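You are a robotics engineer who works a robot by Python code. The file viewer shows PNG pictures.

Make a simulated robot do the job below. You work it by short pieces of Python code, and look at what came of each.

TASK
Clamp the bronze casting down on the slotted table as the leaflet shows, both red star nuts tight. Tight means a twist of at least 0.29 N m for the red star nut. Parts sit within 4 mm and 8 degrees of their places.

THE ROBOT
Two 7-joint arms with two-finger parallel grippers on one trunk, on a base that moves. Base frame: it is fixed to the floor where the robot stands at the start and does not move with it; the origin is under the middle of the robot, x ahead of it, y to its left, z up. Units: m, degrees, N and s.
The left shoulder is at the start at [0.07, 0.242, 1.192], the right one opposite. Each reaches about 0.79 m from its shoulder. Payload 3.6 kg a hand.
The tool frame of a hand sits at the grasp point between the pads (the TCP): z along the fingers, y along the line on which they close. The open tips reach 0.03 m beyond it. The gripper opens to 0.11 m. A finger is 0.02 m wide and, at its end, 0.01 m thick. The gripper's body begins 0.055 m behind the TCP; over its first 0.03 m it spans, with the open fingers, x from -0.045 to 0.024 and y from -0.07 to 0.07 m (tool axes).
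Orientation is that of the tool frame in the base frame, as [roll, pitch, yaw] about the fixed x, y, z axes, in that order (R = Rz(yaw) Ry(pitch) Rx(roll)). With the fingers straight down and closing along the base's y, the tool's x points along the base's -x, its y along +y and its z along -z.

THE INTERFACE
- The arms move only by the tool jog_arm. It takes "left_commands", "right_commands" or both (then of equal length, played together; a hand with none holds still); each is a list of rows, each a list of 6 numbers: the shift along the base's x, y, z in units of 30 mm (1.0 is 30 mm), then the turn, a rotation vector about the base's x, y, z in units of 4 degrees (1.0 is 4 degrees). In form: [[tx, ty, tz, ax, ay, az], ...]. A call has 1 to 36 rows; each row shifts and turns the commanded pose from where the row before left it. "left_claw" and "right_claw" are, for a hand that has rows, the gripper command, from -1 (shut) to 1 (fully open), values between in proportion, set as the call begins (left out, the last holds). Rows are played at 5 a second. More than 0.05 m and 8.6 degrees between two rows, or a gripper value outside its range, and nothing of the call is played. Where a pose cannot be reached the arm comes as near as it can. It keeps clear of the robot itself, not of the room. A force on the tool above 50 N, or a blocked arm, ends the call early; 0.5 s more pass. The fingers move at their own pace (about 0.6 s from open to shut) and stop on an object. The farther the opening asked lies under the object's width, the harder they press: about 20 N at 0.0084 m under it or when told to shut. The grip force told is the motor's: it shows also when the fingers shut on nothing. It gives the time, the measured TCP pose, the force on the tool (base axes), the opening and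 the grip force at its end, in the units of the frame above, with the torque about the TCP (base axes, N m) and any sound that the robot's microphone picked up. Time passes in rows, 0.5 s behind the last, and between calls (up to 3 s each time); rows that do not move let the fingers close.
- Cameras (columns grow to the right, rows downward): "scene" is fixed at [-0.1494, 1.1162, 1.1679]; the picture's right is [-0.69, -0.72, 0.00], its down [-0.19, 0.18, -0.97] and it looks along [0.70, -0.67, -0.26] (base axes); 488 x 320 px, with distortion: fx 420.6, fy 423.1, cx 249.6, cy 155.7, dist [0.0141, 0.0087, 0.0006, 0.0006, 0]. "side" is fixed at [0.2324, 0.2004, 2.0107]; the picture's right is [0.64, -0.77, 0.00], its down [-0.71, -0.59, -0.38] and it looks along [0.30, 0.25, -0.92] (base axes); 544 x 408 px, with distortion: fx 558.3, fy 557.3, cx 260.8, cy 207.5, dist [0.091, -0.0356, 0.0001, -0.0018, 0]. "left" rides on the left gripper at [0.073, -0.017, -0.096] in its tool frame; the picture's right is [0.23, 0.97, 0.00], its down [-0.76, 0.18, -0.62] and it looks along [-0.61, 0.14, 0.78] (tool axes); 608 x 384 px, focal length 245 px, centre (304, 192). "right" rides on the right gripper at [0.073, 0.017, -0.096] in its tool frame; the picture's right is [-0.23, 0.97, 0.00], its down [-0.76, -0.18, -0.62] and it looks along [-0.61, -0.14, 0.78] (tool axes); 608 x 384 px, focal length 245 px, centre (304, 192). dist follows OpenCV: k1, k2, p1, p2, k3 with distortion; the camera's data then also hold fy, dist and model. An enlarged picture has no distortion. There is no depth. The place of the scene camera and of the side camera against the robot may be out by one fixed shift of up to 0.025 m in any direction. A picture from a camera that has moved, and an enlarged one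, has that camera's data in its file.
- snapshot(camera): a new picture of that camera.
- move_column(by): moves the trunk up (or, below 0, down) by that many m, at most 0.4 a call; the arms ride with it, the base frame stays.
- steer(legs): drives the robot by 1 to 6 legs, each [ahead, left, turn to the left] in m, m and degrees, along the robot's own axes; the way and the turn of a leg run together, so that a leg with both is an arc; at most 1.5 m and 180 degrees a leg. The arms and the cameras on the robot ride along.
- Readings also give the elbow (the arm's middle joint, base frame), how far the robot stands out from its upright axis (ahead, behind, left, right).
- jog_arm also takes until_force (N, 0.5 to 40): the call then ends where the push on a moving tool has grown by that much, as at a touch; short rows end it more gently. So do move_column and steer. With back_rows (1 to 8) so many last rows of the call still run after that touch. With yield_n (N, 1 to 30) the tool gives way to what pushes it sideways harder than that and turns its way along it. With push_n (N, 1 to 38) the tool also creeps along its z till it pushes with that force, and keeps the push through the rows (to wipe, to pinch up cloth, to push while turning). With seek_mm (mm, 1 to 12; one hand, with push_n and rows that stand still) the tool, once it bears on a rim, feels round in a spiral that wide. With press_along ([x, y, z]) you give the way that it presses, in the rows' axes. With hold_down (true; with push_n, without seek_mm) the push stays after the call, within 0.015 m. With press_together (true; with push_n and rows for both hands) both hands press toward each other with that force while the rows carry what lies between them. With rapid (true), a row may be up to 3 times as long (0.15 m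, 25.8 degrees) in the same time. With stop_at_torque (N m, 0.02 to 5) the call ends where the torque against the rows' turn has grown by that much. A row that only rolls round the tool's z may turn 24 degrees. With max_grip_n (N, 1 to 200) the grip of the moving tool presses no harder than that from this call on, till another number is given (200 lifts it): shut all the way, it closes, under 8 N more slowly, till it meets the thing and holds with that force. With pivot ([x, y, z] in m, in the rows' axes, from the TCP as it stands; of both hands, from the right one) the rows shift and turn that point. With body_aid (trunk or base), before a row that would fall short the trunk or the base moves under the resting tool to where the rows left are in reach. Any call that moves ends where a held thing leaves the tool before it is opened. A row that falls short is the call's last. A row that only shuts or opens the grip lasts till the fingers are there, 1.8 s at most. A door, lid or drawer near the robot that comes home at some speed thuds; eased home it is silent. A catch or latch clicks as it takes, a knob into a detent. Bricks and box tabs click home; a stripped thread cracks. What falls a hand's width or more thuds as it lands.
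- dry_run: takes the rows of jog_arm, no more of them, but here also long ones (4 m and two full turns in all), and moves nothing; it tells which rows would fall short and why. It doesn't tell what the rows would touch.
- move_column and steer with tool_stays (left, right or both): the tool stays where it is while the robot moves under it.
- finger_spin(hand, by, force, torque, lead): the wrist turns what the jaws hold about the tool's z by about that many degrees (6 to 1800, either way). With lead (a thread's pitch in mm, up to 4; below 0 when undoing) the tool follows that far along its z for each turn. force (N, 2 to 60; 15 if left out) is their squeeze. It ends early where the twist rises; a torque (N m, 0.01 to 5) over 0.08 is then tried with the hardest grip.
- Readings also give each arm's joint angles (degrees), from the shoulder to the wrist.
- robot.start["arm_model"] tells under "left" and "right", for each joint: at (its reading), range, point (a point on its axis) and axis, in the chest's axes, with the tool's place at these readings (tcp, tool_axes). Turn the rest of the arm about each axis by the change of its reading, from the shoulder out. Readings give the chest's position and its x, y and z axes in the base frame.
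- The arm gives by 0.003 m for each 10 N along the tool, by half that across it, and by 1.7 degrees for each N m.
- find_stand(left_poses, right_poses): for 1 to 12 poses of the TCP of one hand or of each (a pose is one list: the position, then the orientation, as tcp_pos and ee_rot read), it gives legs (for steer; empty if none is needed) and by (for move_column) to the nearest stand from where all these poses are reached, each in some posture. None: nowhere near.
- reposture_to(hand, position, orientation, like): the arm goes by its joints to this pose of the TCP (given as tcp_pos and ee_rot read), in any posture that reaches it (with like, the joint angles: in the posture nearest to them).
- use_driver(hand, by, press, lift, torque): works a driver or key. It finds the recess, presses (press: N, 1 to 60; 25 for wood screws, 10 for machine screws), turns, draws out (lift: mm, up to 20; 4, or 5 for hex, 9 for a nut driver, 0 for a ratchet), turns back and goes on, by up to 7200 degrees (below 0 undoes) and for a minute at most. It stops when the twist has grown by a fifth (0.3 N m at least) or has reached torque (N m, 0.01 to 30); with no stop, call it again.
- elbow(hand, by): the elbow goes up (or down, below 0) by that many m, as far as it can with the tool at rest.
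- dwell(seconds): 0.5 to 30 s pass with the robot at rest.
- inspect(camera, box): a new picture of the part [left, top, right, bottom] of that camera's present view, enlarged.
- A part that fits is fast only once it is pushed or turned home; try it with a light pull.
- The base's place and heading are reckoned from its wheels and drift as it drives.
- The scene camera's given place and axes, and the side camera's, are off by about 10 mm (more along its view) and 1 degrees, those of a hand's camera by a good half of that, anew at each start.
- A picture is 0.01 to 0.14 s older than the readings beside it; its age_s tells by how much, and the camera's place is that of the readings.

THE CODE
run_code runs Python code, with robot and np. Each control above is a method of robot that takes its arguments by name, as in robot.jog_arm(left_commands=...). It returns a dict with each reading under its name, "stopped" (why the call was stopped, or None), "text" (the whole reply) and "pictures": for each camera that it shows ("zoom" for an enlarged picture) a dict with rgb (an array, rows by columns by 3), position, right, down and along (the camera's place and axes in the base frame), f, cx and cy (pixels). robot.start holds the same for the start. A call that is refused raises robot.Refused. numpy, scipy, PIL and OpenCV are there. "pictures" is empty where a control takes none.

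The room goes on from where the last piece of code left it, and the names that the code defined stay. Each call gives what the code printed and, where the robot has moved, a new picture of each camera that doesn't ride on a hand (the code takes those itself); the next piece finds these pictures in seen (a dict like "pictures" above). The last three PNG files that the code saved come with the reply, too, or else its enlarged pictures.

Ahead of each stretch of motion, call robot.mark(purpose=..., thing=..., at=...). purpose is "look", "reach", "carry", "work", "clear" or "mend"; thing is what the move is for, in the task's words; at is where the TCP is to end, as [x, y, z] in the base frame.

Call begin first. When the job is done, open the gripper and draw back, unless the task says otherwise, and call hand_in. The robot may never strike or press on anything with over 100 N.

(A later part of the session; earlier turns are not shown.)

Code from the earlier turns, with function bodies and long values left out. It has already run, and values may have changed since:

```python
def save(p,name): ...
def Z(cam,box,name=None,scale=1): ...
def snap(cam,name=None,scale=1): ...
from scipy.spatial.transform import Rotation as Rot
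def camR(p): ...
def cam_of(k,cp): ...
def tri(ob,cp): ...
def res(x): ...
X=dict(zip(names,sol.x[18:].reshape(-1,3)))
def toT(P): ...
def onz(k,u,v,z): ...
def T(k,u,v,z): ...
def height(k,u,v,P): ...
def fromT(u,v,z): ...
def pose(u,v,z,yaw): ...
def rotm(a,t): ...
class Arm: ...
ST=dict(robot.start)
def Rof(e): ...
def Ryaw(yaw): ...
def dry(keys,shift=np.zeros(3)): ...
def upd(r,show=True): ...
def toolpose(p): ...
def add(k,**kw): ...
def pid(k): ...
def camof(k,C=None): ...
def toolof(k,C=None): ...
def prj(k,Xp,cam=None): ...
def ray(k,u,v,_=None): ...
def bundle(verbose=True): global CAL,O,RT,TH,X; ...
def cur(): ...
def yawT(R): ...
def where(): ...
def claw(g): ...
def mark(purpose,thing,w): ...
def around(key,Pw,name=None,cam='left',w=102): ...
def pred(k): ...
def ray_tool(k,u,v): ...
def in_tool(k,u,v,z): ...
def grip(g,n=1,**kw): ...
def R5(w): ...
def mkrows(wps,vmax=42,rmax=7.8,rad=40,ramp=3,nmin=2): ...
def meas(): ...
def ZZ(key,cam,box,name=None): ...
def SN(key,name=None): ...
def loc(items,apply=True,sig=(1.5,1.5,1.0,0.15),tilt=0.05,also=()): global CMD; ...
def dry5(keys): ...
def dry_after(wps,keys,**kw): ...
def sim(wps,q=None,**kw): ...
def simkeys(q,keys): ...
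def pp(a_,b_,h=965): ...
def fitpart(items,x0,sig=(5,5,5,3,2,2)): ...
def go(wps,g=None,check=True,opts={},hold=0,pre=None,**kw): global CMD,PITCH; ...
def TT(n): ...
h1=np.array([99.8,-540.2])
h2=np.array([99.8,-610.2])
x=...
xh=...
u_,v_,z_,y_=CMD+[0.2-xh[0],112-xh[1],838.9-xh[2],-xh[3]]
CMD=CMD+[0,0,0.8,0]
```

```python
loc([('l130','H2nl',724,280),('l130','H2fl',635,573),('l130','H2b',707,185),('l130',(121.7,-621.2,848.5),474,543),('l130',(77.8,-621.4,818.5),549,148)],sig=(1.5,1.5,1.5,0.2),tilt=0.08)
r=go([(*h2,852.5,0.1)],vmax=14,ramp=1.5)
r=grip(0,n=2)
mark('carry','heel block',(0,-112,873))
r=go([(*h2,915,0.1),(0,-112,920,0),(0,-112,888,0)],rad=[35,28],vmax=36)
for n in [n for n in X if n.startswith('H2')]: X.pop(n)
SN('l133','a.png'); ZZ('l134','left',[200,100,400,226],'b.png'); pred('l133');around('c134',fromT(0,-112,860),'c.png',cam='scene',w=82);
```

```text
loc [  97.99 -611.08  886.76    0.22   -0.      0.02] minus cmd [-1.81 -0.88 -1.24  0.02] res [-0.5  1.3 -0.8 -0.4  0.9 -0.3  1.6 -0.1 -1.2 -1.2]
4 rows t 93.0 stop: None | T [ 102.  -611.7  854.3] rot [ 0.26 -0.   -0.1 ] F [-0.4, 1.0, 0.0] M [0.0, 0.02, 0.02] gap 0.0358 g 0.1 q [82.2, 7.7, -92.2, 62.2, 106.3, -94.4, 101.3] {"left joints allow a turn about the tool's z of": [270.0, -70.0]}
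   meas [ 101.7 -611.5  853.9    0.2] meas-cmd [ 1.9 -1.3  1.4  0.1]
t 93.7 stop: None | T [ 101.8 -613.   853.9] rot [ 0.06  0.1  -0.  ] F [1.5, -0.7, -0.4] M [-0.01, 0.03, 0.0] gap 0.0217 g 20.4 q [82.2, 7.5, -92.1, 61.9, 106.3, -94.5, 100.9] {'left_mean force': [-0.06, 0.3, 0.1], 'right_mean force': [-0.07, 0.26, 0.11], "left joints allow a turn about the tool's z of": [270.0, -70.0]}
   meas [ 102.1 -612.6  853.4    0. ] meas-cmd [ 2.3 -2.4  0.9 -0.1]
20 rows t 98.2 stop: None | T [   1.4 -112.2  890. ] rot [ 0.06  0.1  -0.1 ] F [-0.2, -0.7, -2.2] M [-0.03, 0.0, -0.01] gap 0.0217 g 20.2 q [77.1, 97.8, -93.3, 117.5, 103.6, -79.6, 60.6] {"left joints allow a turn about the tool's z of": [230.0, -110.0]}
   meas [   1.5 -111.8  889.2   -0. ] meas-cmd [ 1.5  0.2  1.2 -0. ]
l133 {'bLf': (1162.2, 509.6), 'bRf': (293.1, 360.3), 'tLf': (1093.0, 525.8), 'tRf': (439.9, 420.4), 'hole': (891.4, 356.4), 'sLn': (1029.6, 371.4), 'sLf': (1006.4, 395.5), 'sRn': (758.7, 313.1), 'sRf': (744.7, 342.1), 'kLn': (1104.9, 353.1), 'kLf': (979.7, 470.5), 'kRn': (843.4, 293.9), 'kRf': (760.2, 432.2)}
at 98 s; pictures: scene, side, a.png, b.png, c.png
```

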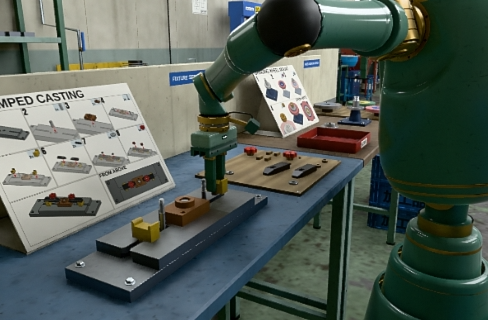

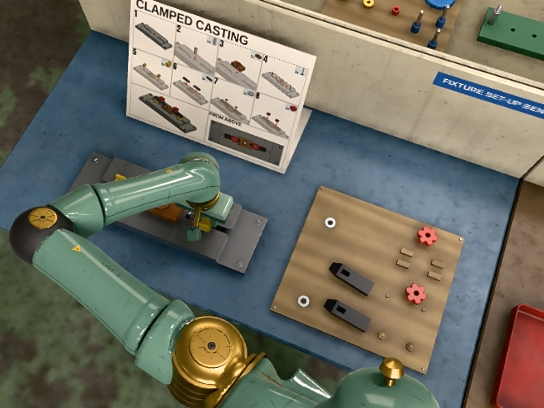

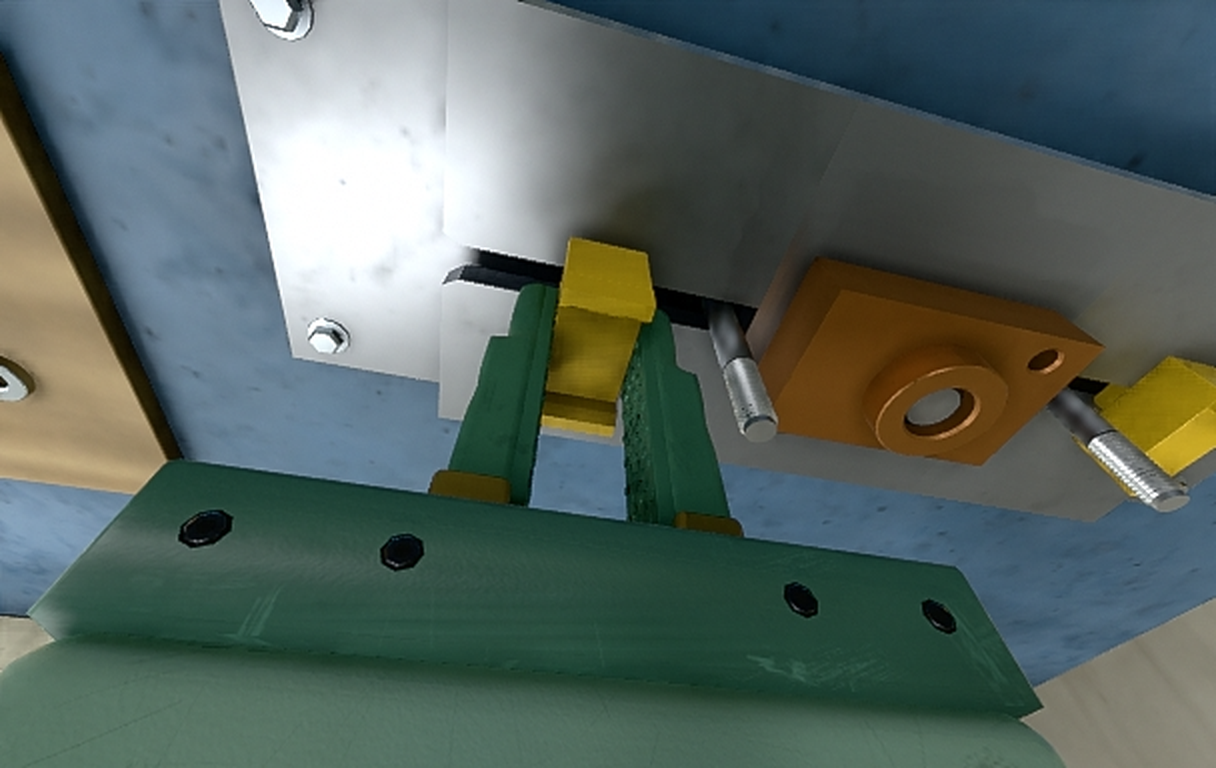

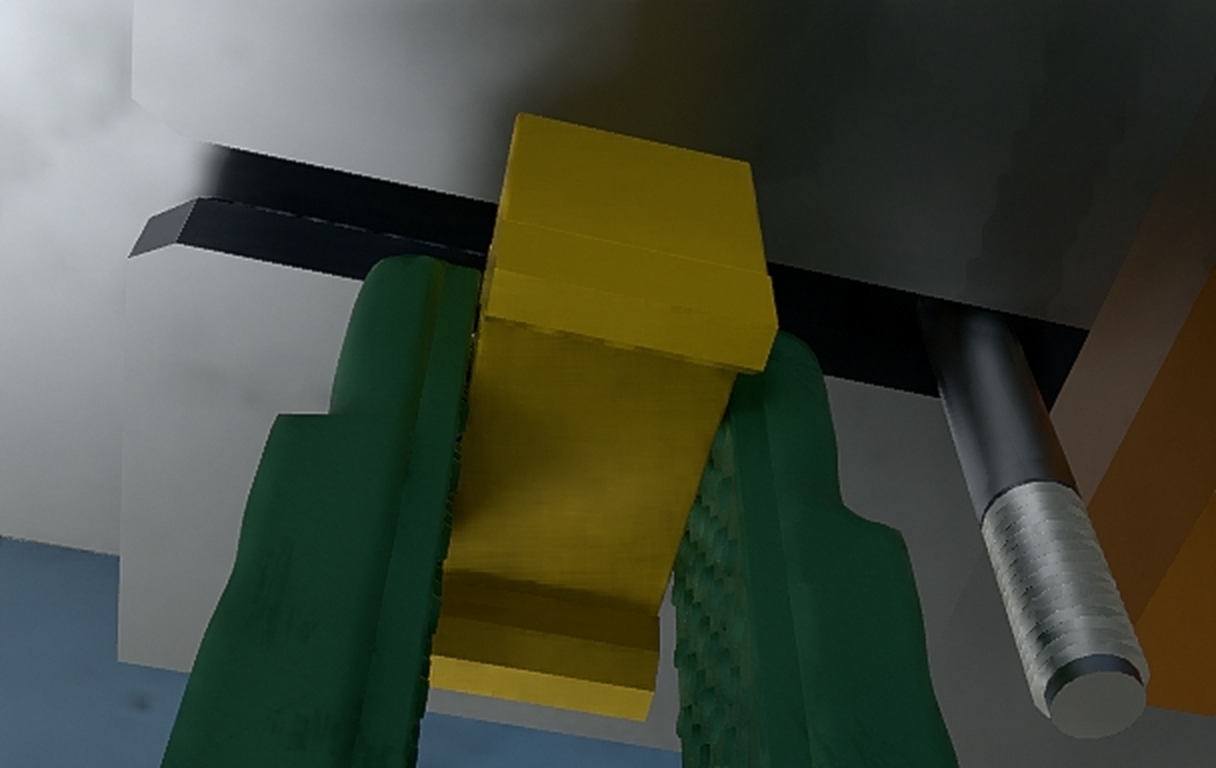

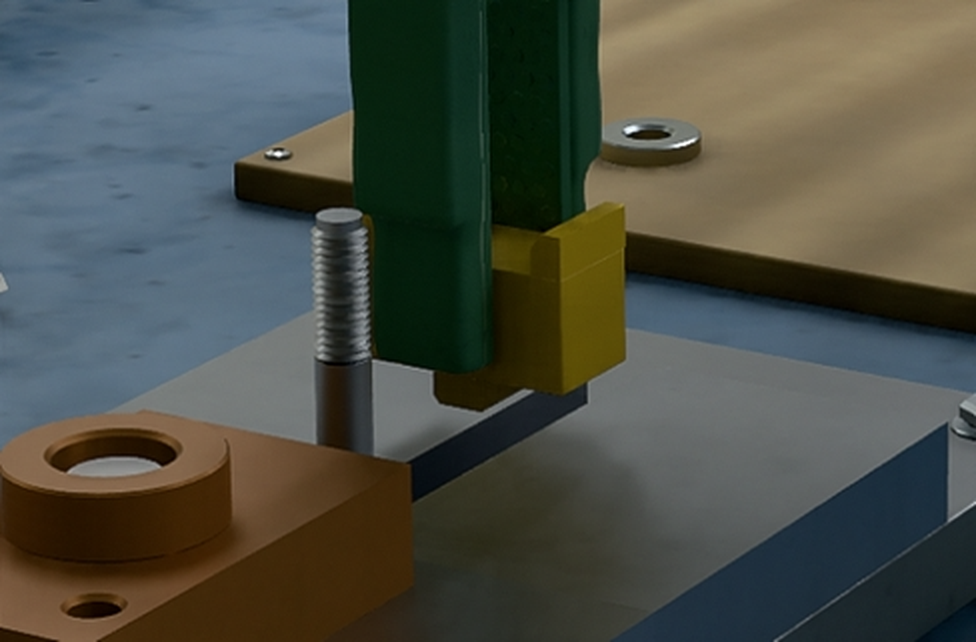

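```python
x=loc([('l134',(6.2,-155,838.9),178,243),('l134',(9.2,-160,838.9),128,258),('l134','tRf',118,661),('l133','bRf',292,358),('l133','kRn',840,289),('l133','kLn',1104,346),('l133','kLf',979,465),('l133','tLf',1093,522)],apply=False,sig=(1.5,1.5,1.5,0.3),tilt=0.15)
xh=fitpart([('l134',(-22,-11,0),519,113),('l134',(-22,11,0),750,163),('l134',(-22,11,30),779,327),('l134',(22,11,30),646,721),('l134',(22,-11,30),429,686),('c134',(-22,11,0),562,394),('c134',(-22,-11,0),626,360),('c134',(-22,11,30),559,237),('c134',(-22,-11,30),623,205)],[0,-112,854,0,0,0])
print('right bolt',toT(tri([('l134',1098,704),('c134',338,214)],None))*1000)
assert abs(xh[0])<2.5 and abs(xh[1]+112)<2.5 and abs(xh[3])<1.5
CMD=x[:4].copy(); u_,v_,z_,y_=CMD+[0.2-xh[0],-112-xh[1],838.9-xh[2],-xh[3]*0.7]
r=go([(u_,v_,z_+10,y_),(u_,v_,z_-1.0,y_)],rad=2,vmax=4,ramp=0,opts=dict(until_force=5))
around('c135',fromT(0,-112,860),'c.png',cam='scene',w=82); print([prj('c135',fromT(*p)) for p in [(-22,-101,838.9),(-22,-123,838.9),(-22,-123,868.9)]])
```

```text
loc [   0.95 -111.27  889.01   -0.14    0.03    0.02] minus cmd [ 0.95  0.73  1.01 -0.14] res [-1.3  0.   0.5  0.1  0.7 -0.   0.4 -0.5  1.4 -0.8 -0.6  1.1 -0.1  0.8 -0.1 -0.2]
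part [  -0.94 -110.92  854.41    0.8     0.45   -0.17] res [-1.   0.8  1.9 -0.8 -0.2  1.3  5.8 -0.4 -6.7  0.1  0.8  2.7 -0.5 -0.1  0.4  1.  -0.4 -0.8]
right bolt [  0.5835 -65.6964 894.9666]
5 rows t 99.5 stop: None | T [   2.2 -114.3  874. ] rot [-0.44  0.1  -0.1 ] F [-1.4, -1.6, 2.4] M [-0.04, 0.05, 0.04] gap 0.0217 g 20.2 q [75.7, 96.2, -94.7, 115.9, 101.3, -76.4, 59.5] {"left joints allow a turn about the tool's z of": [230.0, -110.0]}
   meas [   2.3 -112.9  873.5   -0.5] meas-cmd [ 0.3 -0.5  1.   0.2]
[array([561.0977, 475.9999]), array([624.8763, 438.4213]), array([623.3825, 284.2911])]
at 100 s; pictures: scene, side, c.png
```

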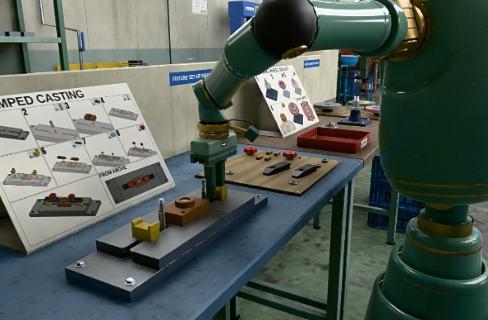

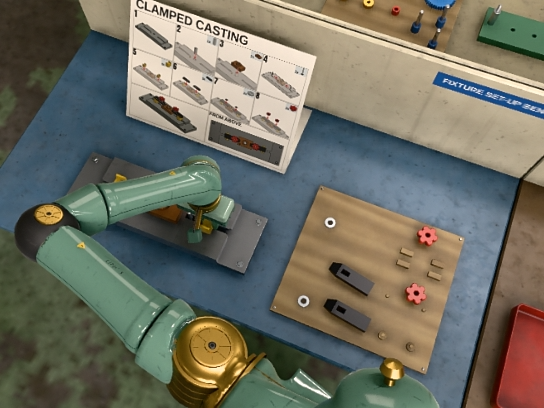

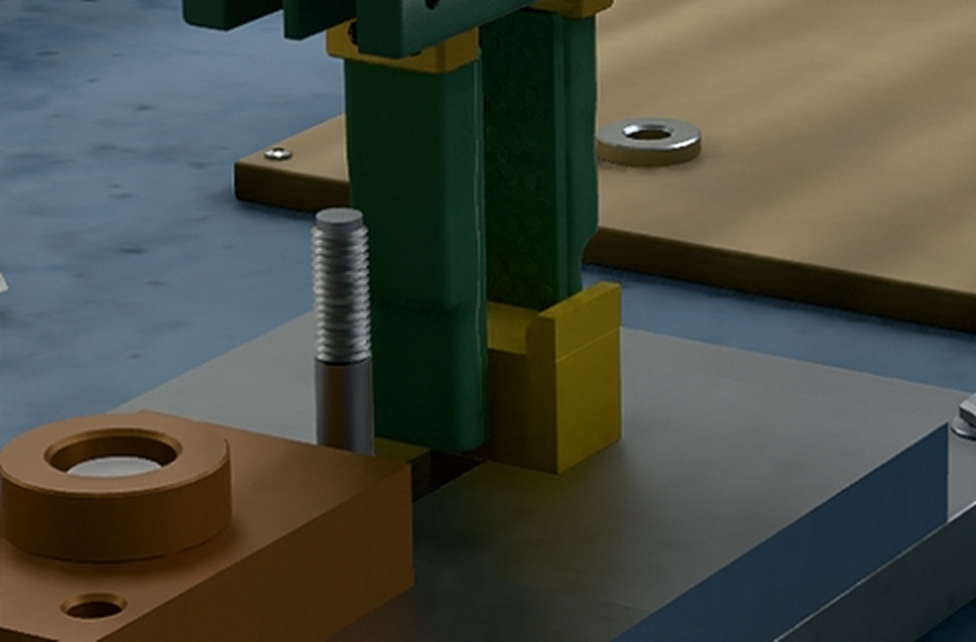

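```python
def strap(n):
    k=(TT(n+'kn')+TT(n+'kf'))/2; t=(TT(n+'tn')+TT(n+'tf'))/2; d=(k-t)[:2]; d/=np.linalg.norm(d)
    return (k[:2]+t[:2])/2+6*d, np.degrees(np.arctan2(-d[0],d[1]))-90
g2,y2=strap('S2'); g1,y1=strap('S1'); print(g2,y2,g1,y1)
pc=np.array(ST['chest position']); Cc=np.array(ST['chest axes']).T
for first in (0,1):
    a_=pp((*g2,841,y2),(0,-84,894,-90),950)+pp((*g1,841,y1),(0,84,894,90),950) if first==0 else pp((*g2,841,y2),(0,84,894,90),950)+pp((*g1,841,y1),(0,-84,894,-90),950)
    o=simkeys(ST['left_joint angles'],[tuple(CMD),(0,-112,950,0)]+a_); print('min',o[:,4:11].min(0).round(0),'max',o[:,4:11].max(0).round(0),'err',o[:,11].max().round(1),'elbow z',o[:,14].min().round(0),o[:,14].max().round(0),o[-1,4:11].round(0))
mark('clear','heel block',(CMD[0],CMD[1],925))
grip(35)
mark('reach','strap clamp',(*g2,841.5))
CMD=CMD+[0,0,0.5,0]
r=go([(CMD[0],CMD[1],930,CMD[3]),(4,-200,930,-8),(*g2,895,y2),(*g2,865,y2)],rad=[24,30,28])
ZZ('l140','left',[165,40,445,217],'a.png'); pred('l140'); around('s140',fromT(0,-85,870),'c.png',cam='side',w=92); print([prj('s140',fromT(*p)) for p in [(-22,-123,868.9),(-22,-101,868.9),(22,-123,868.9),(22,-101,868.9),(0,-66,894.8)]])
```

```text
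[  10.5511 -447.2894] -101.35380091546592 [ -68.0522 -464.8241] -97.8890834264238
min [  65.   38.  -95.   85.   93. -115.  -36.] max [ 84. 110. -77. 140. 123. -75. 111.] err 0.0 elbow z 1051.0 1223.0 [ 76. 108. -86.  88. 123. -87. 111.]
min [  66.   38.  -96.   85.   93. -114.  -36.] max [ 84. 110. -76. 140. 123. -75. 111.] err 0.0 elbow z 1055.0 1219.0 [ 73. 104. -80. 117. 115. -89. -33.]
t 100.5 stop: None | T [   3.4 -113.7  873.6] rot [-0.44  0.2  -0.1 ] F [-0.1, -0.3, -0.1] M [-0.02, -0.01, 0.0] gap 0.0348 g 0.0 q [75.6, 96.1, -94.7, 115.8, 101.4, -76.5, 59.5] {'left_mean force': [-0.6, 0.06, -0.41], 'right_mean force': [-0.39, -0.33, -0.25], "left joints allow a turn about the tool's z of": [230.0, -110.0]}
   meas [   3.4 -114.   873.2   -0.5] meas-cmd [ 1.3 -1.7  0.7  0.2]
19 rows t 104.7 stop: None | T [  12.  -449.   864.2] rot [-101.24    0.1     0.02] F [-0.4, 0.7, -1.4] M [0.02, -0.01, 0.0] gap 0.0348 g 0.1 q [74.6, 41.9, -87.4, 112.5, 100.6, -101.9, 18.3] {"left joints allow a turn about the tool's z of": [190.0, -150.0]}
   meas [  11.7 -448.6  863.8 -101.3] meas-cmd [ 1.1 -1.3 -1.2  0.1]
l140 {'S2tn': (426.3, 705.4), 'S2tf': (596.3, 734.8), 'S1kf': (135.5, 392.6), 'S2kn': (508.6, 238.6), 'S2kf': (736.9, 292.9)}
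[array([690.976 , 593.0564]), array([581.5914, 550.1255]), array([789.3409, 386.5104]), array([681.0818, 344.6629]), array([442.6843, 326.3308])]
at 105 s; pictures: scene, side, a.png, c.png
```

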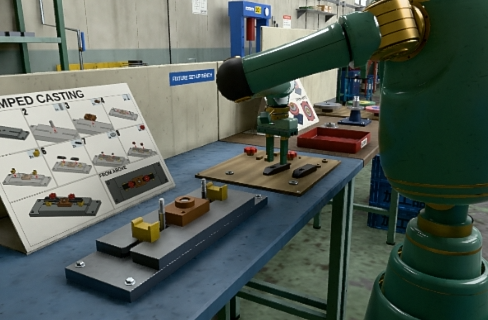

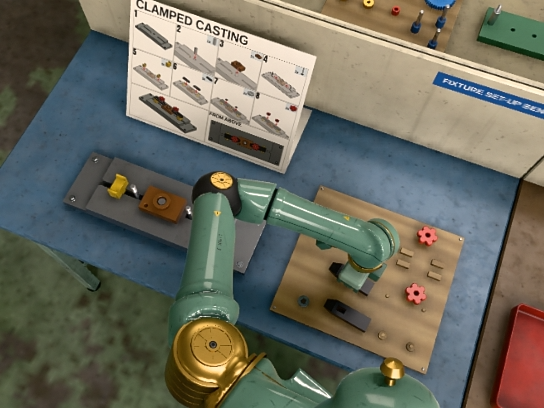

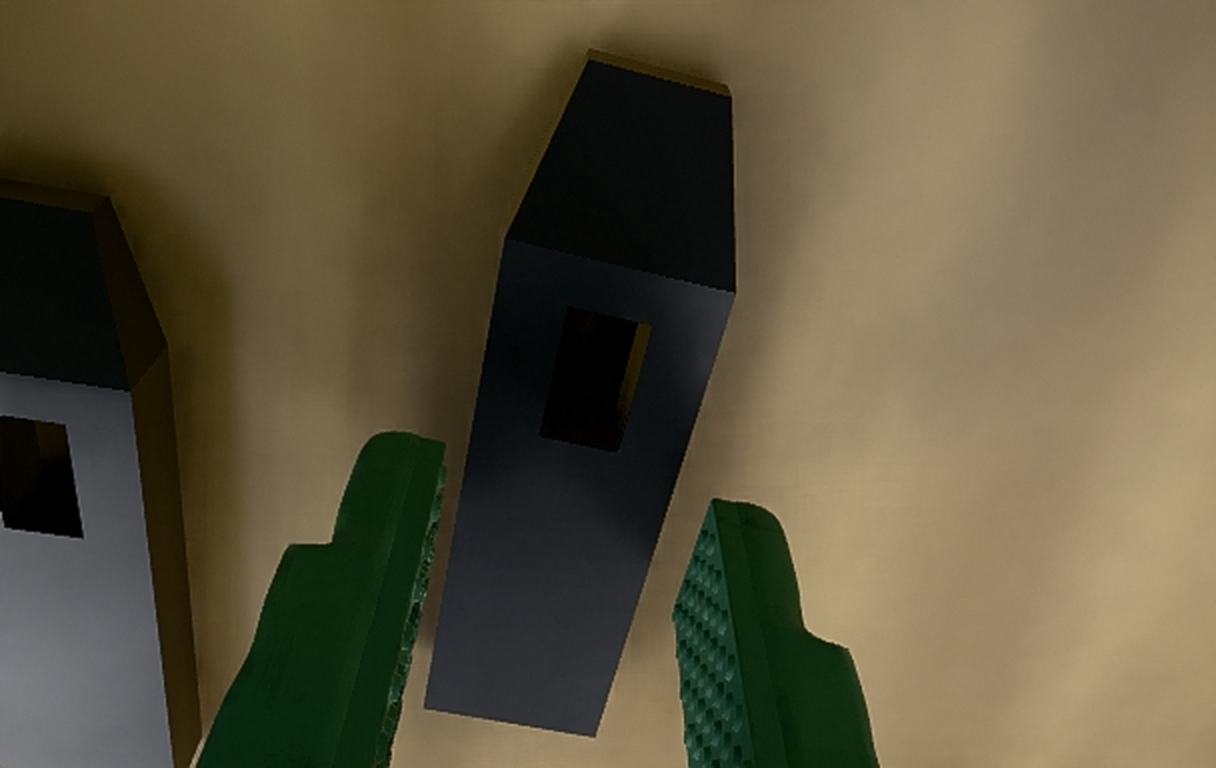

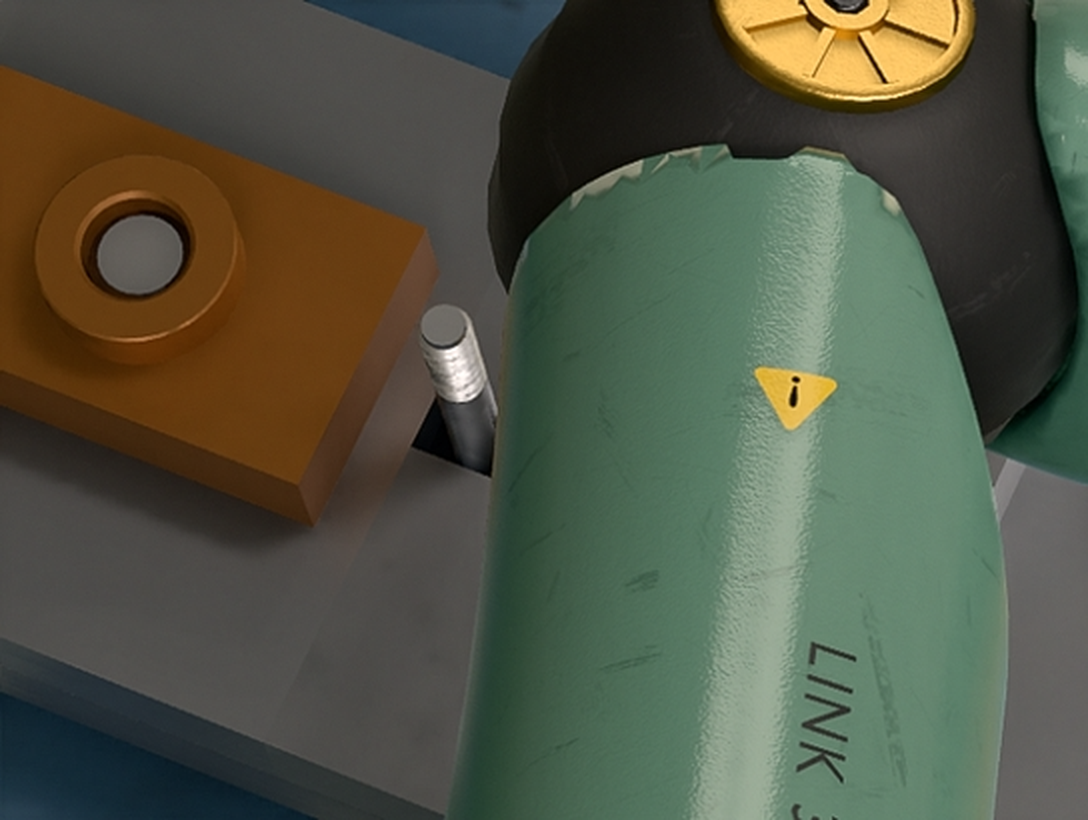

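```python
print('right bolt',T('s140',444,326,0.8948))
loc([('l140','S2tn',424,708),('l140','S2tf',596,738),('l140','S2kn',505,239),('l140','S2kf',736,293),('l140','S1kf',131,392)],sig=(1.5,1.5,1.5,0.2),tilt=0.08)
sl=np.array([T('l140',u,v,0.8247) for u,v in [(567,306),(652,325),(619,452),(540,436)]]); print(sl.mean(0)[:2]-g2,np.linalg.norm(sl.mean(0)[:2]-g2),np.linalg.norm(np.diff(sl,axis=0),axis=1))
r=go([(*g2,841.5,y2)],g=44,vmax=9,ramp=1.5)
r=grip(0,n=2)
mark('carry','strap clamp',(0,-84,894))
r=go([(*g2,935,y2),(3,-200,948,-92),(0.3,-84,948,-90),(0.3,-84,935,-90)],rad=[50,30,12],vmax=32)
for n in [n for n in X if n.startswith('S2')]: X.pop(n)
SN('l143','a.png'); ZZ('l144','left',[145,30,465,232],'b.png'); pred('l143'); pred('l144');around('c144',fromT(0,-80,885),'c.png',cam='scene',w=82);
```

```text
right bolt [  0.1 -66.2 894.8]
loc [  10.81 -447.6   864.07 -101.36    0.01    0.01] minus cmd [ 0.26 -0.31 -0.93 -0.01] res [ 0.1 -0.3 -1.  -0.9  1.  -0.5 -0.1  0.1 -0.2  1.4]
[ 3.4989 17.5394] 17.88498495864508 [11.3952 18.9264 11.3952]
4 rows t 105.7 stop: None | T [  11.7 -448.5  841.7] rot [-101.24    0.2     0.04] F [-0.7, 0.3, 0.1] M [-0.02, 0.0, 0.0] gap 0.0437 g 0.1 q [71.7, 41.3, -87.7, 110.4, 96.8, -99.6, 16.2] {"left joints allow a turn about the tool's z of": [190.0, -150.0]}
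   meas [  10.3 -448.5  841.7 -101.3] meas-cmd [-0.2 -1.2  0.2  0.1]
t 106.5 stop: None | T [  12.1 -448.7  842.2] rot [-101.24    0.2     0.04] F [-0.2, 0.1, 1.3] M [-0.1, 0.0, -0.04] gap 0.0296 g 19.6 q [71.8, 41.2, -87.7, 110.3, 96.9, -99.6, 16.2] {'left_mean force': [-0.85, 0.08, 0.64], 'right_mean force': [0.03, 0.0, -0.12], "left joints allow a turn about the tool's z of": [190.0, -150.0]}
   meas [  10.7 -448.8  842.2 -101.2] meas-cmd [ 0.1 -1.5  0.7  0.1]
17 rows t 110.2 stop: None | T [ -0.6 -85.6 936.9] rot [-90.14   0.    -0.  ] F [-0.4, -0.2, -3.8] M [-0.02, 0.02, -0.02] gap 0.0297 g 20.1 q [74.9, 103.6, -83.8, 117.2, 112.6, -86.7, -34.1] {"left joints allow a turn about the tool's z of": [140.0, -210.0]}
   meas [ -0.4 -84.7 936.8 -90.2] meas-cmd [-0.7 -0.7  1.8 -0.2]
l143 {'bRn': (428.3, 421.7), 'bRf': (653.8, 457.7), 'tRn': (417.8, 354.4), 'tRf': (693.8, 404.0), 'sRn': (595.0, 160.6), 'sRf': (627.2, 168.2), 'W1': (420.7, 546.0), 'W2': (661.3, 570.4), 'scLn': (369.4, 492.5), 'N1': (517.5, 689.3), 'N2': (646.3, 695.2), 'S1tn': (402.9, 639.5), 'S1tf': (435.3, 644.6), 'S1kn': (414.5, 599.3), 'S1kf': (449.8, 605.5), 'kRn': (532.1, 129.3), 'kRf': (700.3, 172.2)}
l144 {'bRn': (262.8, 687.5), 'bRf': (691.3, 755.8), 'tRn': (242.8, 559.6), 'tRf': (767.2, 653.8), 'sRn': (579.4, 191.2), 'sRf': (640.6, 205.8), 'kRn': (460.0, 131.9), 'kRf': (779.5, 213.3)}
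at 110 s; pictures: scene, side, a.png, b.png, c.png
```

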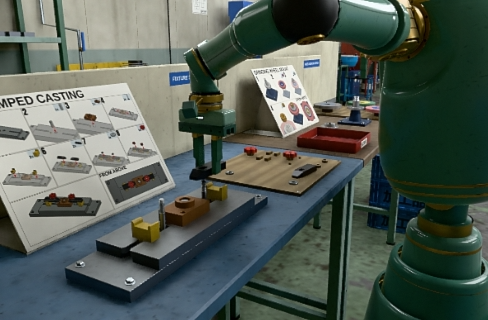

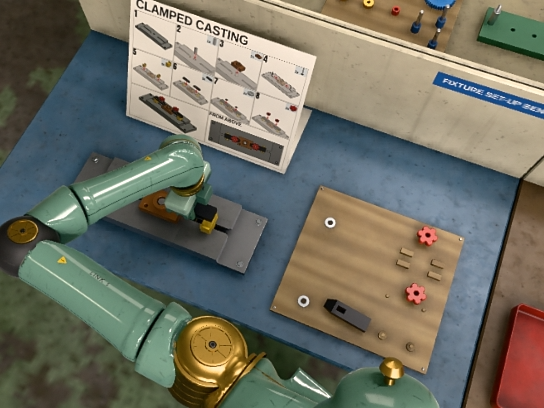

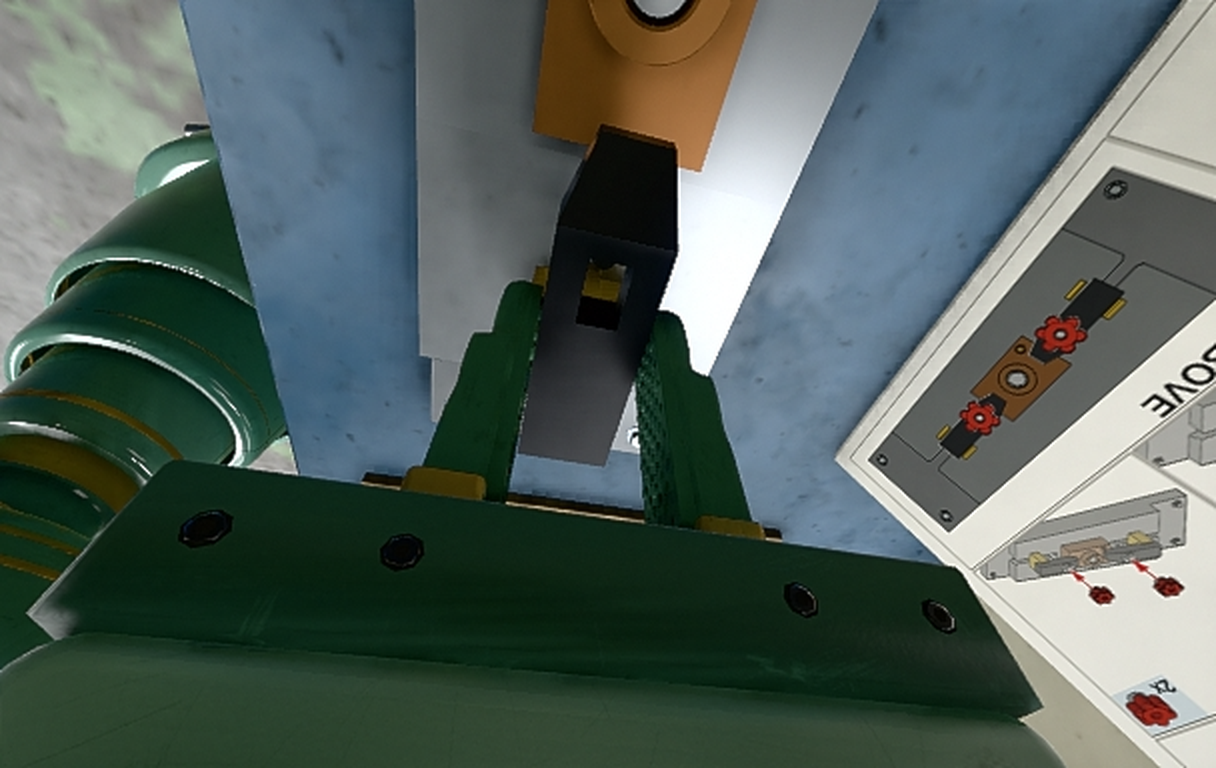

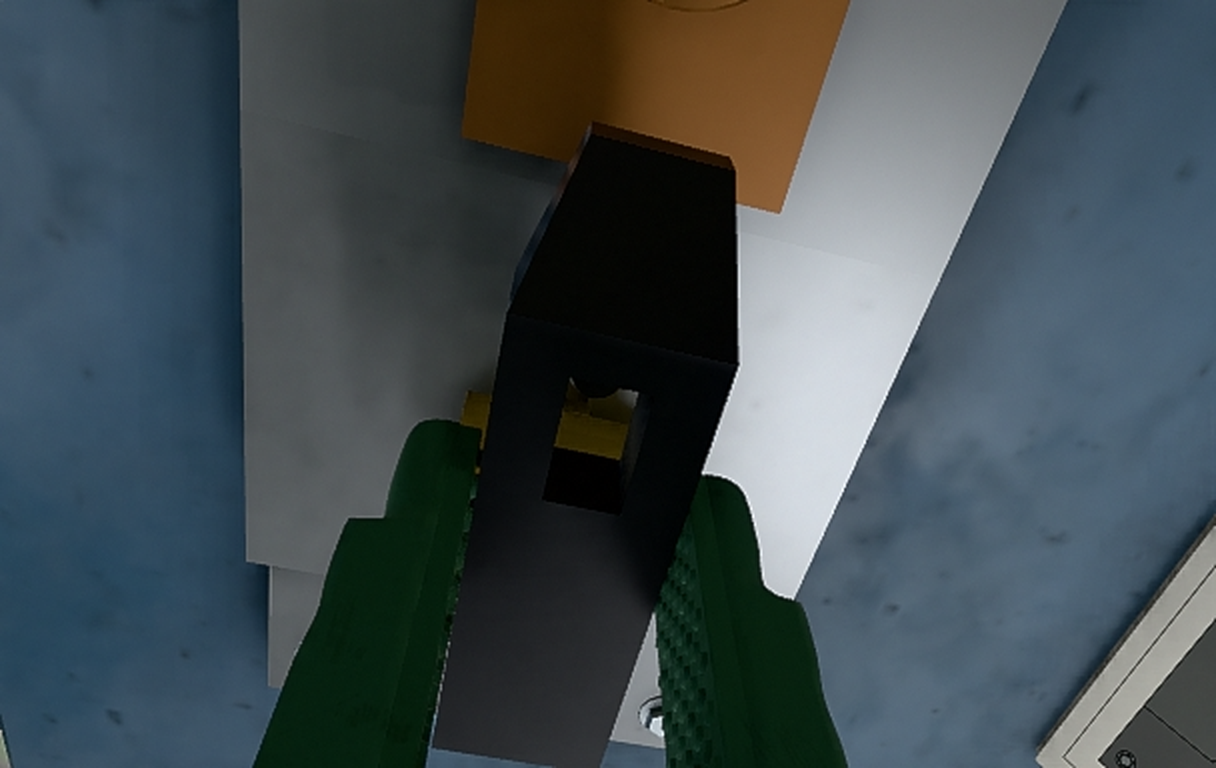

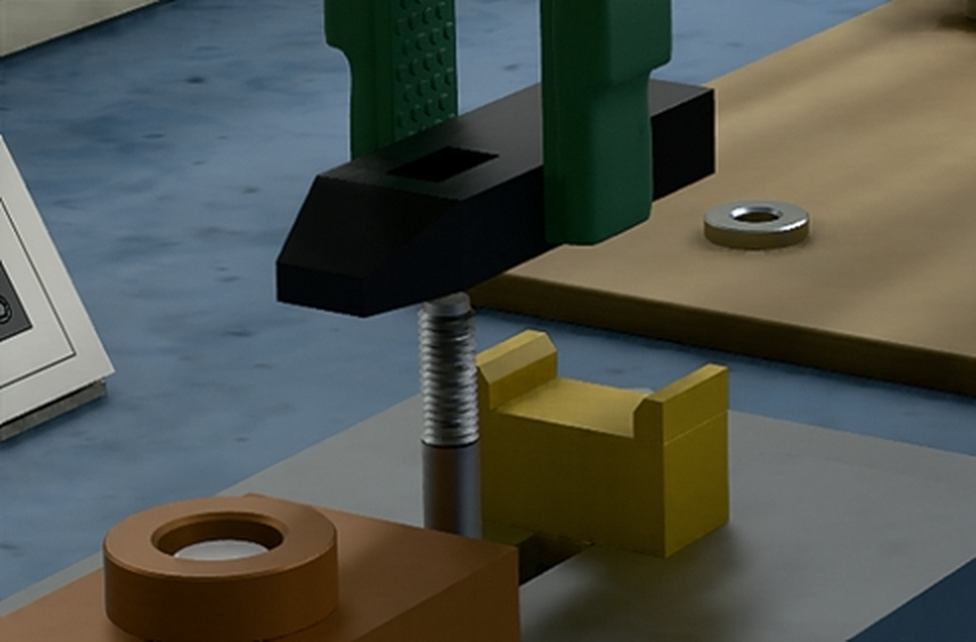

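```python
xk=fitpart([('s110',(-28,45,22),485,563),('s110',(28,45,22),618,313),('s110',(-28,-45,22),921,735),('s110',(28,-45,22),1049,477),('c120',(-28,45,22),468,494),('c120',(28,45,22),210,433),('c120',(-28,-45,22),764,327),('c120',(28,-45,22),519,279)],[0,0,838.9,0,0,0],sig=(5,5,0.1,3,0.01,0.01))
for n,p in dict(kLn=(-28,45,22),kLf=(28,45,22),kRn=(-28,-45,22),kRf=(28,-45,22)).items(): X[n]=fromT(*(xk[:3]+Rot.from_euler('z',xk[3],degrees=True).apply(p)))
x=loc([('l144','kRn',462,136),('l144','kRf',781,213),('l144','tRn',246,561),('l144','bRn',268,686)],apply=False,sig=(1.5,1.5,1.5,0.3),tilt=0.1)
xs=fitpart([('l144',(-15,16,16),508,312),('l144',(15,16,16),740,365),('l144',(-15,-64,16),432,747),('l143',(15,-64,16),605,466),('l144',(-5.7,9.5,16),569,377),('l144',(-5.7,-9.5,16),542,499),('l144',(5.7,-9.5,16),621,515),('c144',(15,16,16),316,177),('c144',(-15,-64,16),714,89),('c144',(-15,-64,0),714,171),('c144',(5.7,9.5,16),387,173),('c144',(-5.7,-9.5,16),499,155)],[0,-66,902,0,0,0])
print(prj('l144',fromT(0.3,-66,894.8)),prj('c144',fromT(0.3,-66,894.8)),[prj('c144',fromT(*p)) for p in [(-22,-101,838.9),(-22,-123,838.9),(-22,-123,868.9)]])
```

```text
part [  0.08   0.21 838.89   0.24   0.     0.  ] res [-0.3  1.1  0.7 -1.3 -0.7 -1.5 -0.2 -1.2  0.4  0.8  0.5  0.5  0.4  1.   1.4 -2.1]
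loc [  0.01 -83.36 935.94 -90.22  -0.03   0.01] minus cmd [-0.29  0.64  0.94 -0.22] res [ 0.7 -0.8 -0.3  0.3  0.5 -0.6 -1.4  1.6]
part [  0.11 -65.88 903.16  -0.02   0.26   0.04] res [ 0.3  0.2 -0.5 -1.4  1.4  0.3 -0.4  1.1  2.2 -0.9  1.6 -0.2  0.7 -1.1  2.8 -2.   0.2 -1.   1.4  1.3 -1.5 -0.   4.2 -0.3]
[598.309  373.3807] [447.8829 297.8582] [array([668.1712, 558.7361]), array([732.0135, 521.12  ]), array([730.5181, 366.8359])]
at 110 s; pictures: none, as the robot has not moved
```

```python
CMD=x[:4].copy(); u_,v_,z_,y_=CMD+[0.4-xs[0],-66-xs[1],860.9-xs[2],-xs[3]]
r=go([(u_,v_,CMD[2]-5,y_),(u_,v_,z_-1.2,y_)],rad=2,vmax=4,ramp=0,opts=dict(until_force=5))
around('c145',fromT(0,-80,875),'c.png',cam='scene',w=82); print([prj('c145',fromT(*p)) for p in [(-15,-130,876.9),(15,-50,876.9),(0.3,-66,894.8)]]); ZZ('l145','left',[145,30,465,232],'b.png'); pred('l145')
```

```text
11 rows t 113.2 stop: stopped in row 11 (left hand): the force on the tool changed by as much as was asked; the commanded pose now lies on the row's line, as far along as the tool got | T [  1.2 -84.5 893.4] rot [-90.14   0.    -0.  ] F [-1.5, -0.1, -1.3] M [0.0, 0.05, -0.01] gap 0.0297 g 20.7 q [71.7, 100.5, -88.4, 114.5, 105.9, -77.8, -36.3] {"left joints allow a turn about the tool's z of": [130.0, -210.0], 'stopped in row 11 (left hand)': "the force on the tool changed by as much as was asked; the commanded pose now lies on the row's line, as far along as the tool got"}
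   meas [  1.5 -83.9 893.2 -90.3] meas-cmd [ 1.2 -0.4  0.7 -0.1]
   !! stopped; CMD set to measured
[array([717.6445, 255.6663]), array([327.4888, 354.8987]), array([447.8829, 244.6582])]
l145 {'tRn': (181.9, 671.8), 'tRf': (788.7, 767.5), 'sRn': (567.0, 261.9), 'sRf': (641.7, 278.4), 'kRn': (414.6, 202.4), 'kRf': (818.3, 296.4)}
at 113 s; pictures: scene, side, c.png, b.png
```

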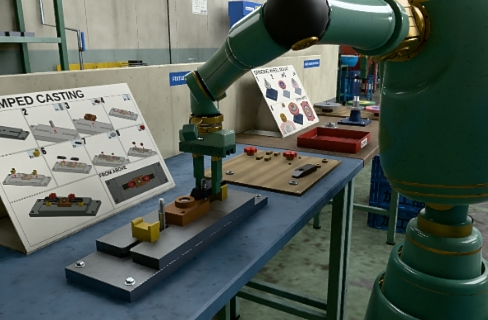

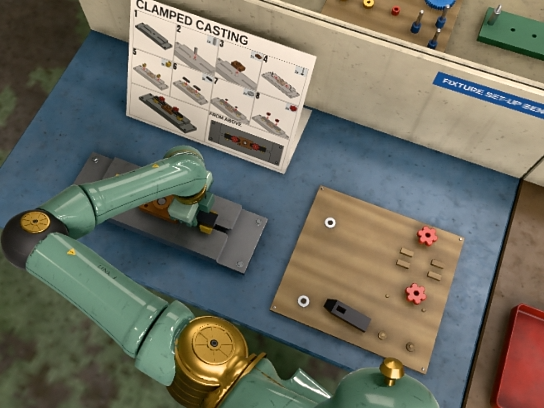

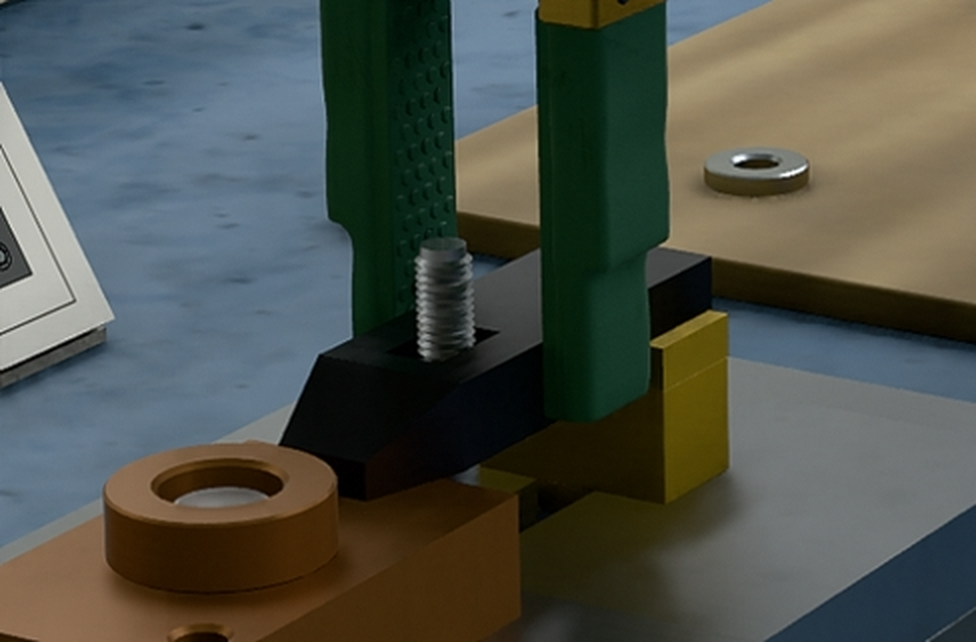

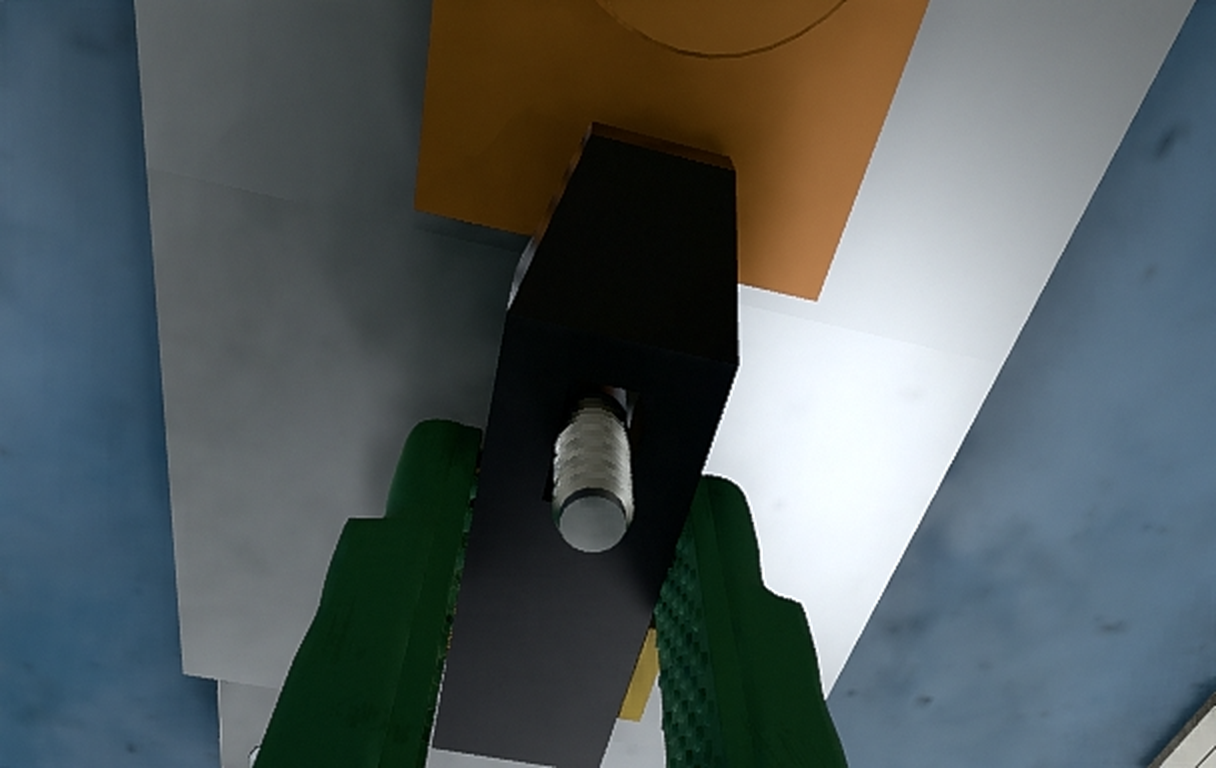

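```python
loc([('l145','kRn',414,209),('l145','kRf',818,301),('l145','tRn',182,673)],sig=(1.5,1.5,1,0.2),tilt=0.05)
mark('clear','strap clamp',(CMD[0],CMD[1],940))
grip(44)
mark('reach','strap clamp',(*g1,841.5))
r=go([(CMD[0],CMD[1],945,CMD[3]),(*g1,900,y1),(*g1,865,y1)],rad=[22,30])
ZZ('l150','left',[165,40,445,217],'a.png'); pred('l150')
```

```text
loc [  1.45 -83.24 893.15 -90.24  -0.     0.  ] minus cmd [-0.07  0.67 -0.05  0.02] res [ 0.6 -1.1 -0.8  0.3  0.2  1.1]
t 113.8 stop: None | T [  2.4 -85.3 893.8] rot [-89.94   0.1   -0.1 ] F [0.0, 0.8, 0.1] M [-0.03, 0.0, 0.01] gap 0.0438 g 0.0 q [71.7, 100.5, -88.4, 114.6, 105.9, -77.8, -35.8] {'left_mean force': [-0.31, -0.23, -0.56], 'right_mean force': [0.16, 0.01, 0.25], "left joints allow a turn about the tool's z of": [130.0, -210.0]}
   meas [  1.6 -85.  893.3 -90. ] meas-cmd [ 0.1 -1.7  0.2  0.3]
14 rows t 117.0 stop: None | T [ -67.8 -467.1  867. ] rot [-97.64   0.2    0.03] F [-0.4, -0.2, 0.5] M [0.02, -0.02, 0.01] gap 0.0438 g 0.1 q [71.6, 38.2, -89.2, 124.8, 98.7, -108.0, 40.2] {"left joints allow a turn about the tool's z of": [210.0, -130.0]}
   meas [ -68.8 -467.   866.6  -97.6] meas-cmd [-0.8 -2.2  1.6  0.3]
l150 {'S1tn': (426.8, 704.8), 'S1tf': (596.1, 734.4), 'S1kn': (510.8, 239.9), 'S1kf': (734.6, 293.4)}
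at 117 s; pictures: scene, side, a.png
```

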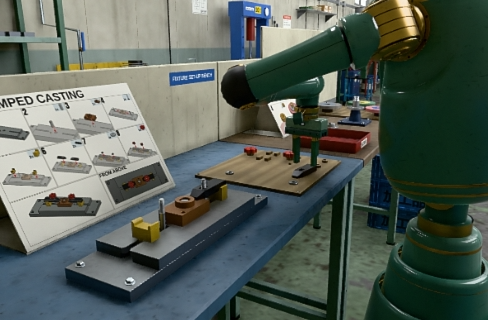

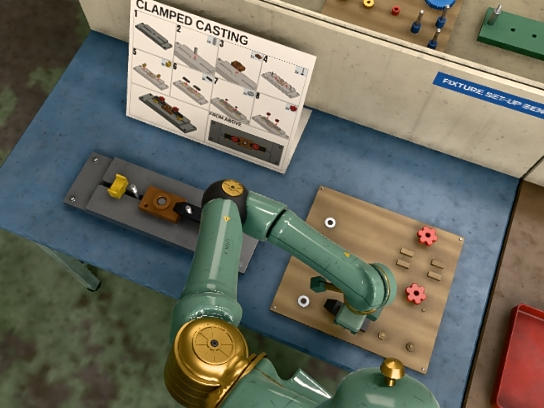

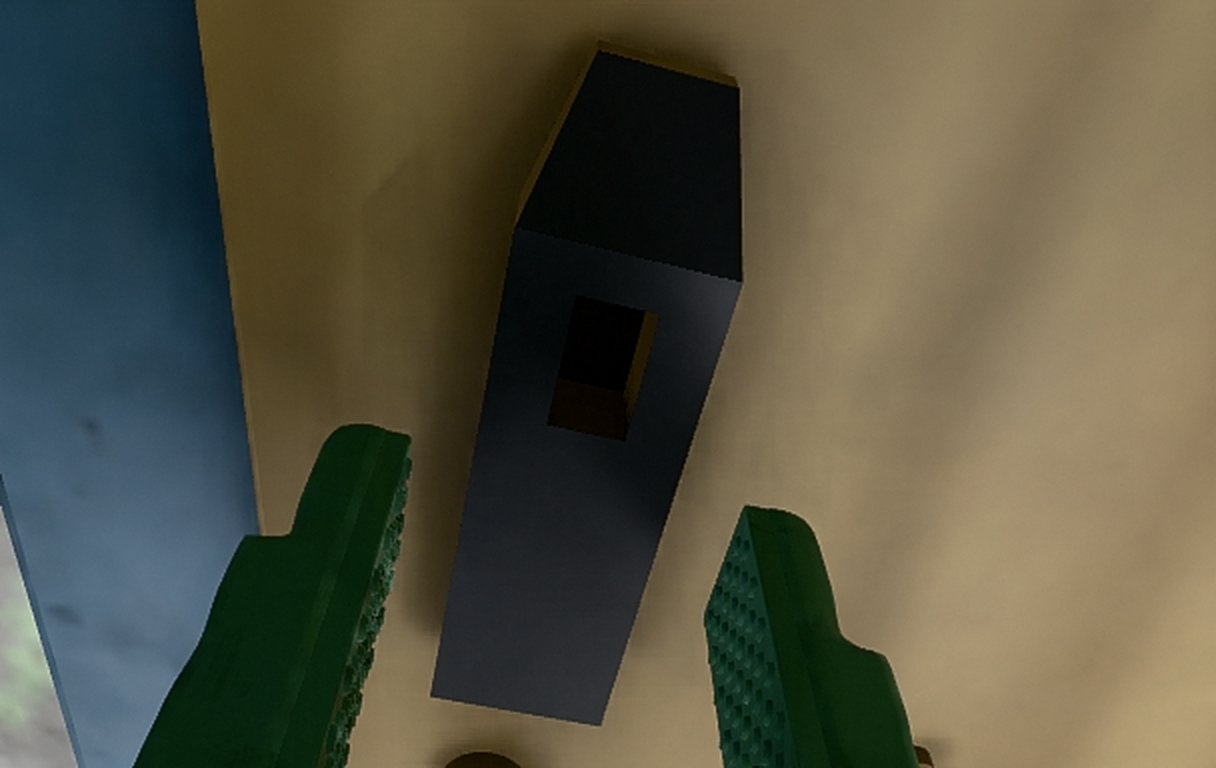

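```python
loc([('l150','S1tn',430,695),('l150','S1tf',601,726),('l150','S1kn',515,228),('l150','S1kf',743,282)],sig=(1.5,1.5,1.5,0.2),tilt=0.08)
r=go([(*g1,841.5,y1)],vmax=10,ramp=1.5)
r=grip(0,n=2)
mark('carry','strap clamp',(0,84,894))
r=go([(*g1,875,y1),(-25,-260,950,-25),(0.4,84,950,90),(0.4,84,935,90)],rad=[20,60,12],vmax=32)
for n in [n for n in X if n.startswith('S1')]: X.pop(n)
SN('l153','a.png'); ZZ('l154','left',[145,40,465,242],'b.png'); pred('l153'); pred('l154');around('c154',fromT(0,80,885),'c.png',cam='scene',w=95);
```

```text
loc [ -68.68 -466.2   865.63  -97.86   -0.02    0.  ] minus cmd [-0.63 -1.37  0.63  0.03] res [ 0.8  1.4 -0.7  0.3  1.7 -0.5 -2.1 -0.5]
4 rows t 118.2 stop: None | T [ -66.5 -464.9  843.3] rot [-97.64   0.11  -0.09] F [-0.5, -0.5, 0.5] M [0.02, -0.02, -0.04] gap 0.0438 g 0.1 q [68.1, 38.3, -89.7, 122.4, 93.8, -105.6, 37.2] {"left joints allow a turn about the tool's z of": [210.0, -130.0]}
   meas [ -67.1 -465.5  842.6  -97.7] meas-cmd [ 0.9 -0.6  1.1  0.2]
t 118.9 stop: None | T [ -66.5 -464.8  843.7] rot [-97.64   0.01  -0.1 ] F [0.6, -0.4, 0.4] M [-0.2, -0.01, 0.05] gap 0.0297 g 20.2 q [68.2, 38.3, -89.7, 122.6, 93.8, -105.7, 37.4] {'left_mean force': [0.17, 0.08, 1.08], 'right_mean force': [0.12, 0.2, -0.26], "left joints allow a turn about the tool's z of": [210.0, -130.0]}
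   meas [ -67.2 -464.9  843.1  -97.7] meas-cmd [ 0.8 -0.1  1.6  0.2]
29 rows t 125.3 stop: None | T [  0.8  84.2 936.8] rot [90.56  0.1  -0.1 ] F [0.1, -0.2, -3.0] M [-0.01, -0.02, 0.0] gap 0.0298 g 20.1 q [75.5, 107.3, -87.7, 87.4, 122.3, -84.2, 110.3] {"left joints allow a turn about the tool's z of": [290.0, -60.0]}
   meas [  1.1  85.  936.4  90.4] meas-cmd [0.7 1.  1.4 0.4]
l153 {'bLn': (655.5, 457.9), 'bLf': (430.4, 422.0), 'tLn': (694.7, 404.1), 'tLf': (419.1, 354.9), 'sLn': (627.1, 168.2), 'sLf': (595.2, 160.4), 'kLn': (702.5, 173.1), 'kLf': (534.5, 131.1)}
l154 {'bLn': (694.5, 718.2), 'bLf': (266.8, 650.0), 'tLn': (768.9, 616.0), 'tLf': (245.2, 522.5), 'sLn': (640.5, 167.7), 'sLf': (580.0, 152.9), 'kLn': (783.7, 177.0), 'kLf': (464.6, 97.2)}
at 125 s; pictures: scene, side, a.png, b.png, c.png
```

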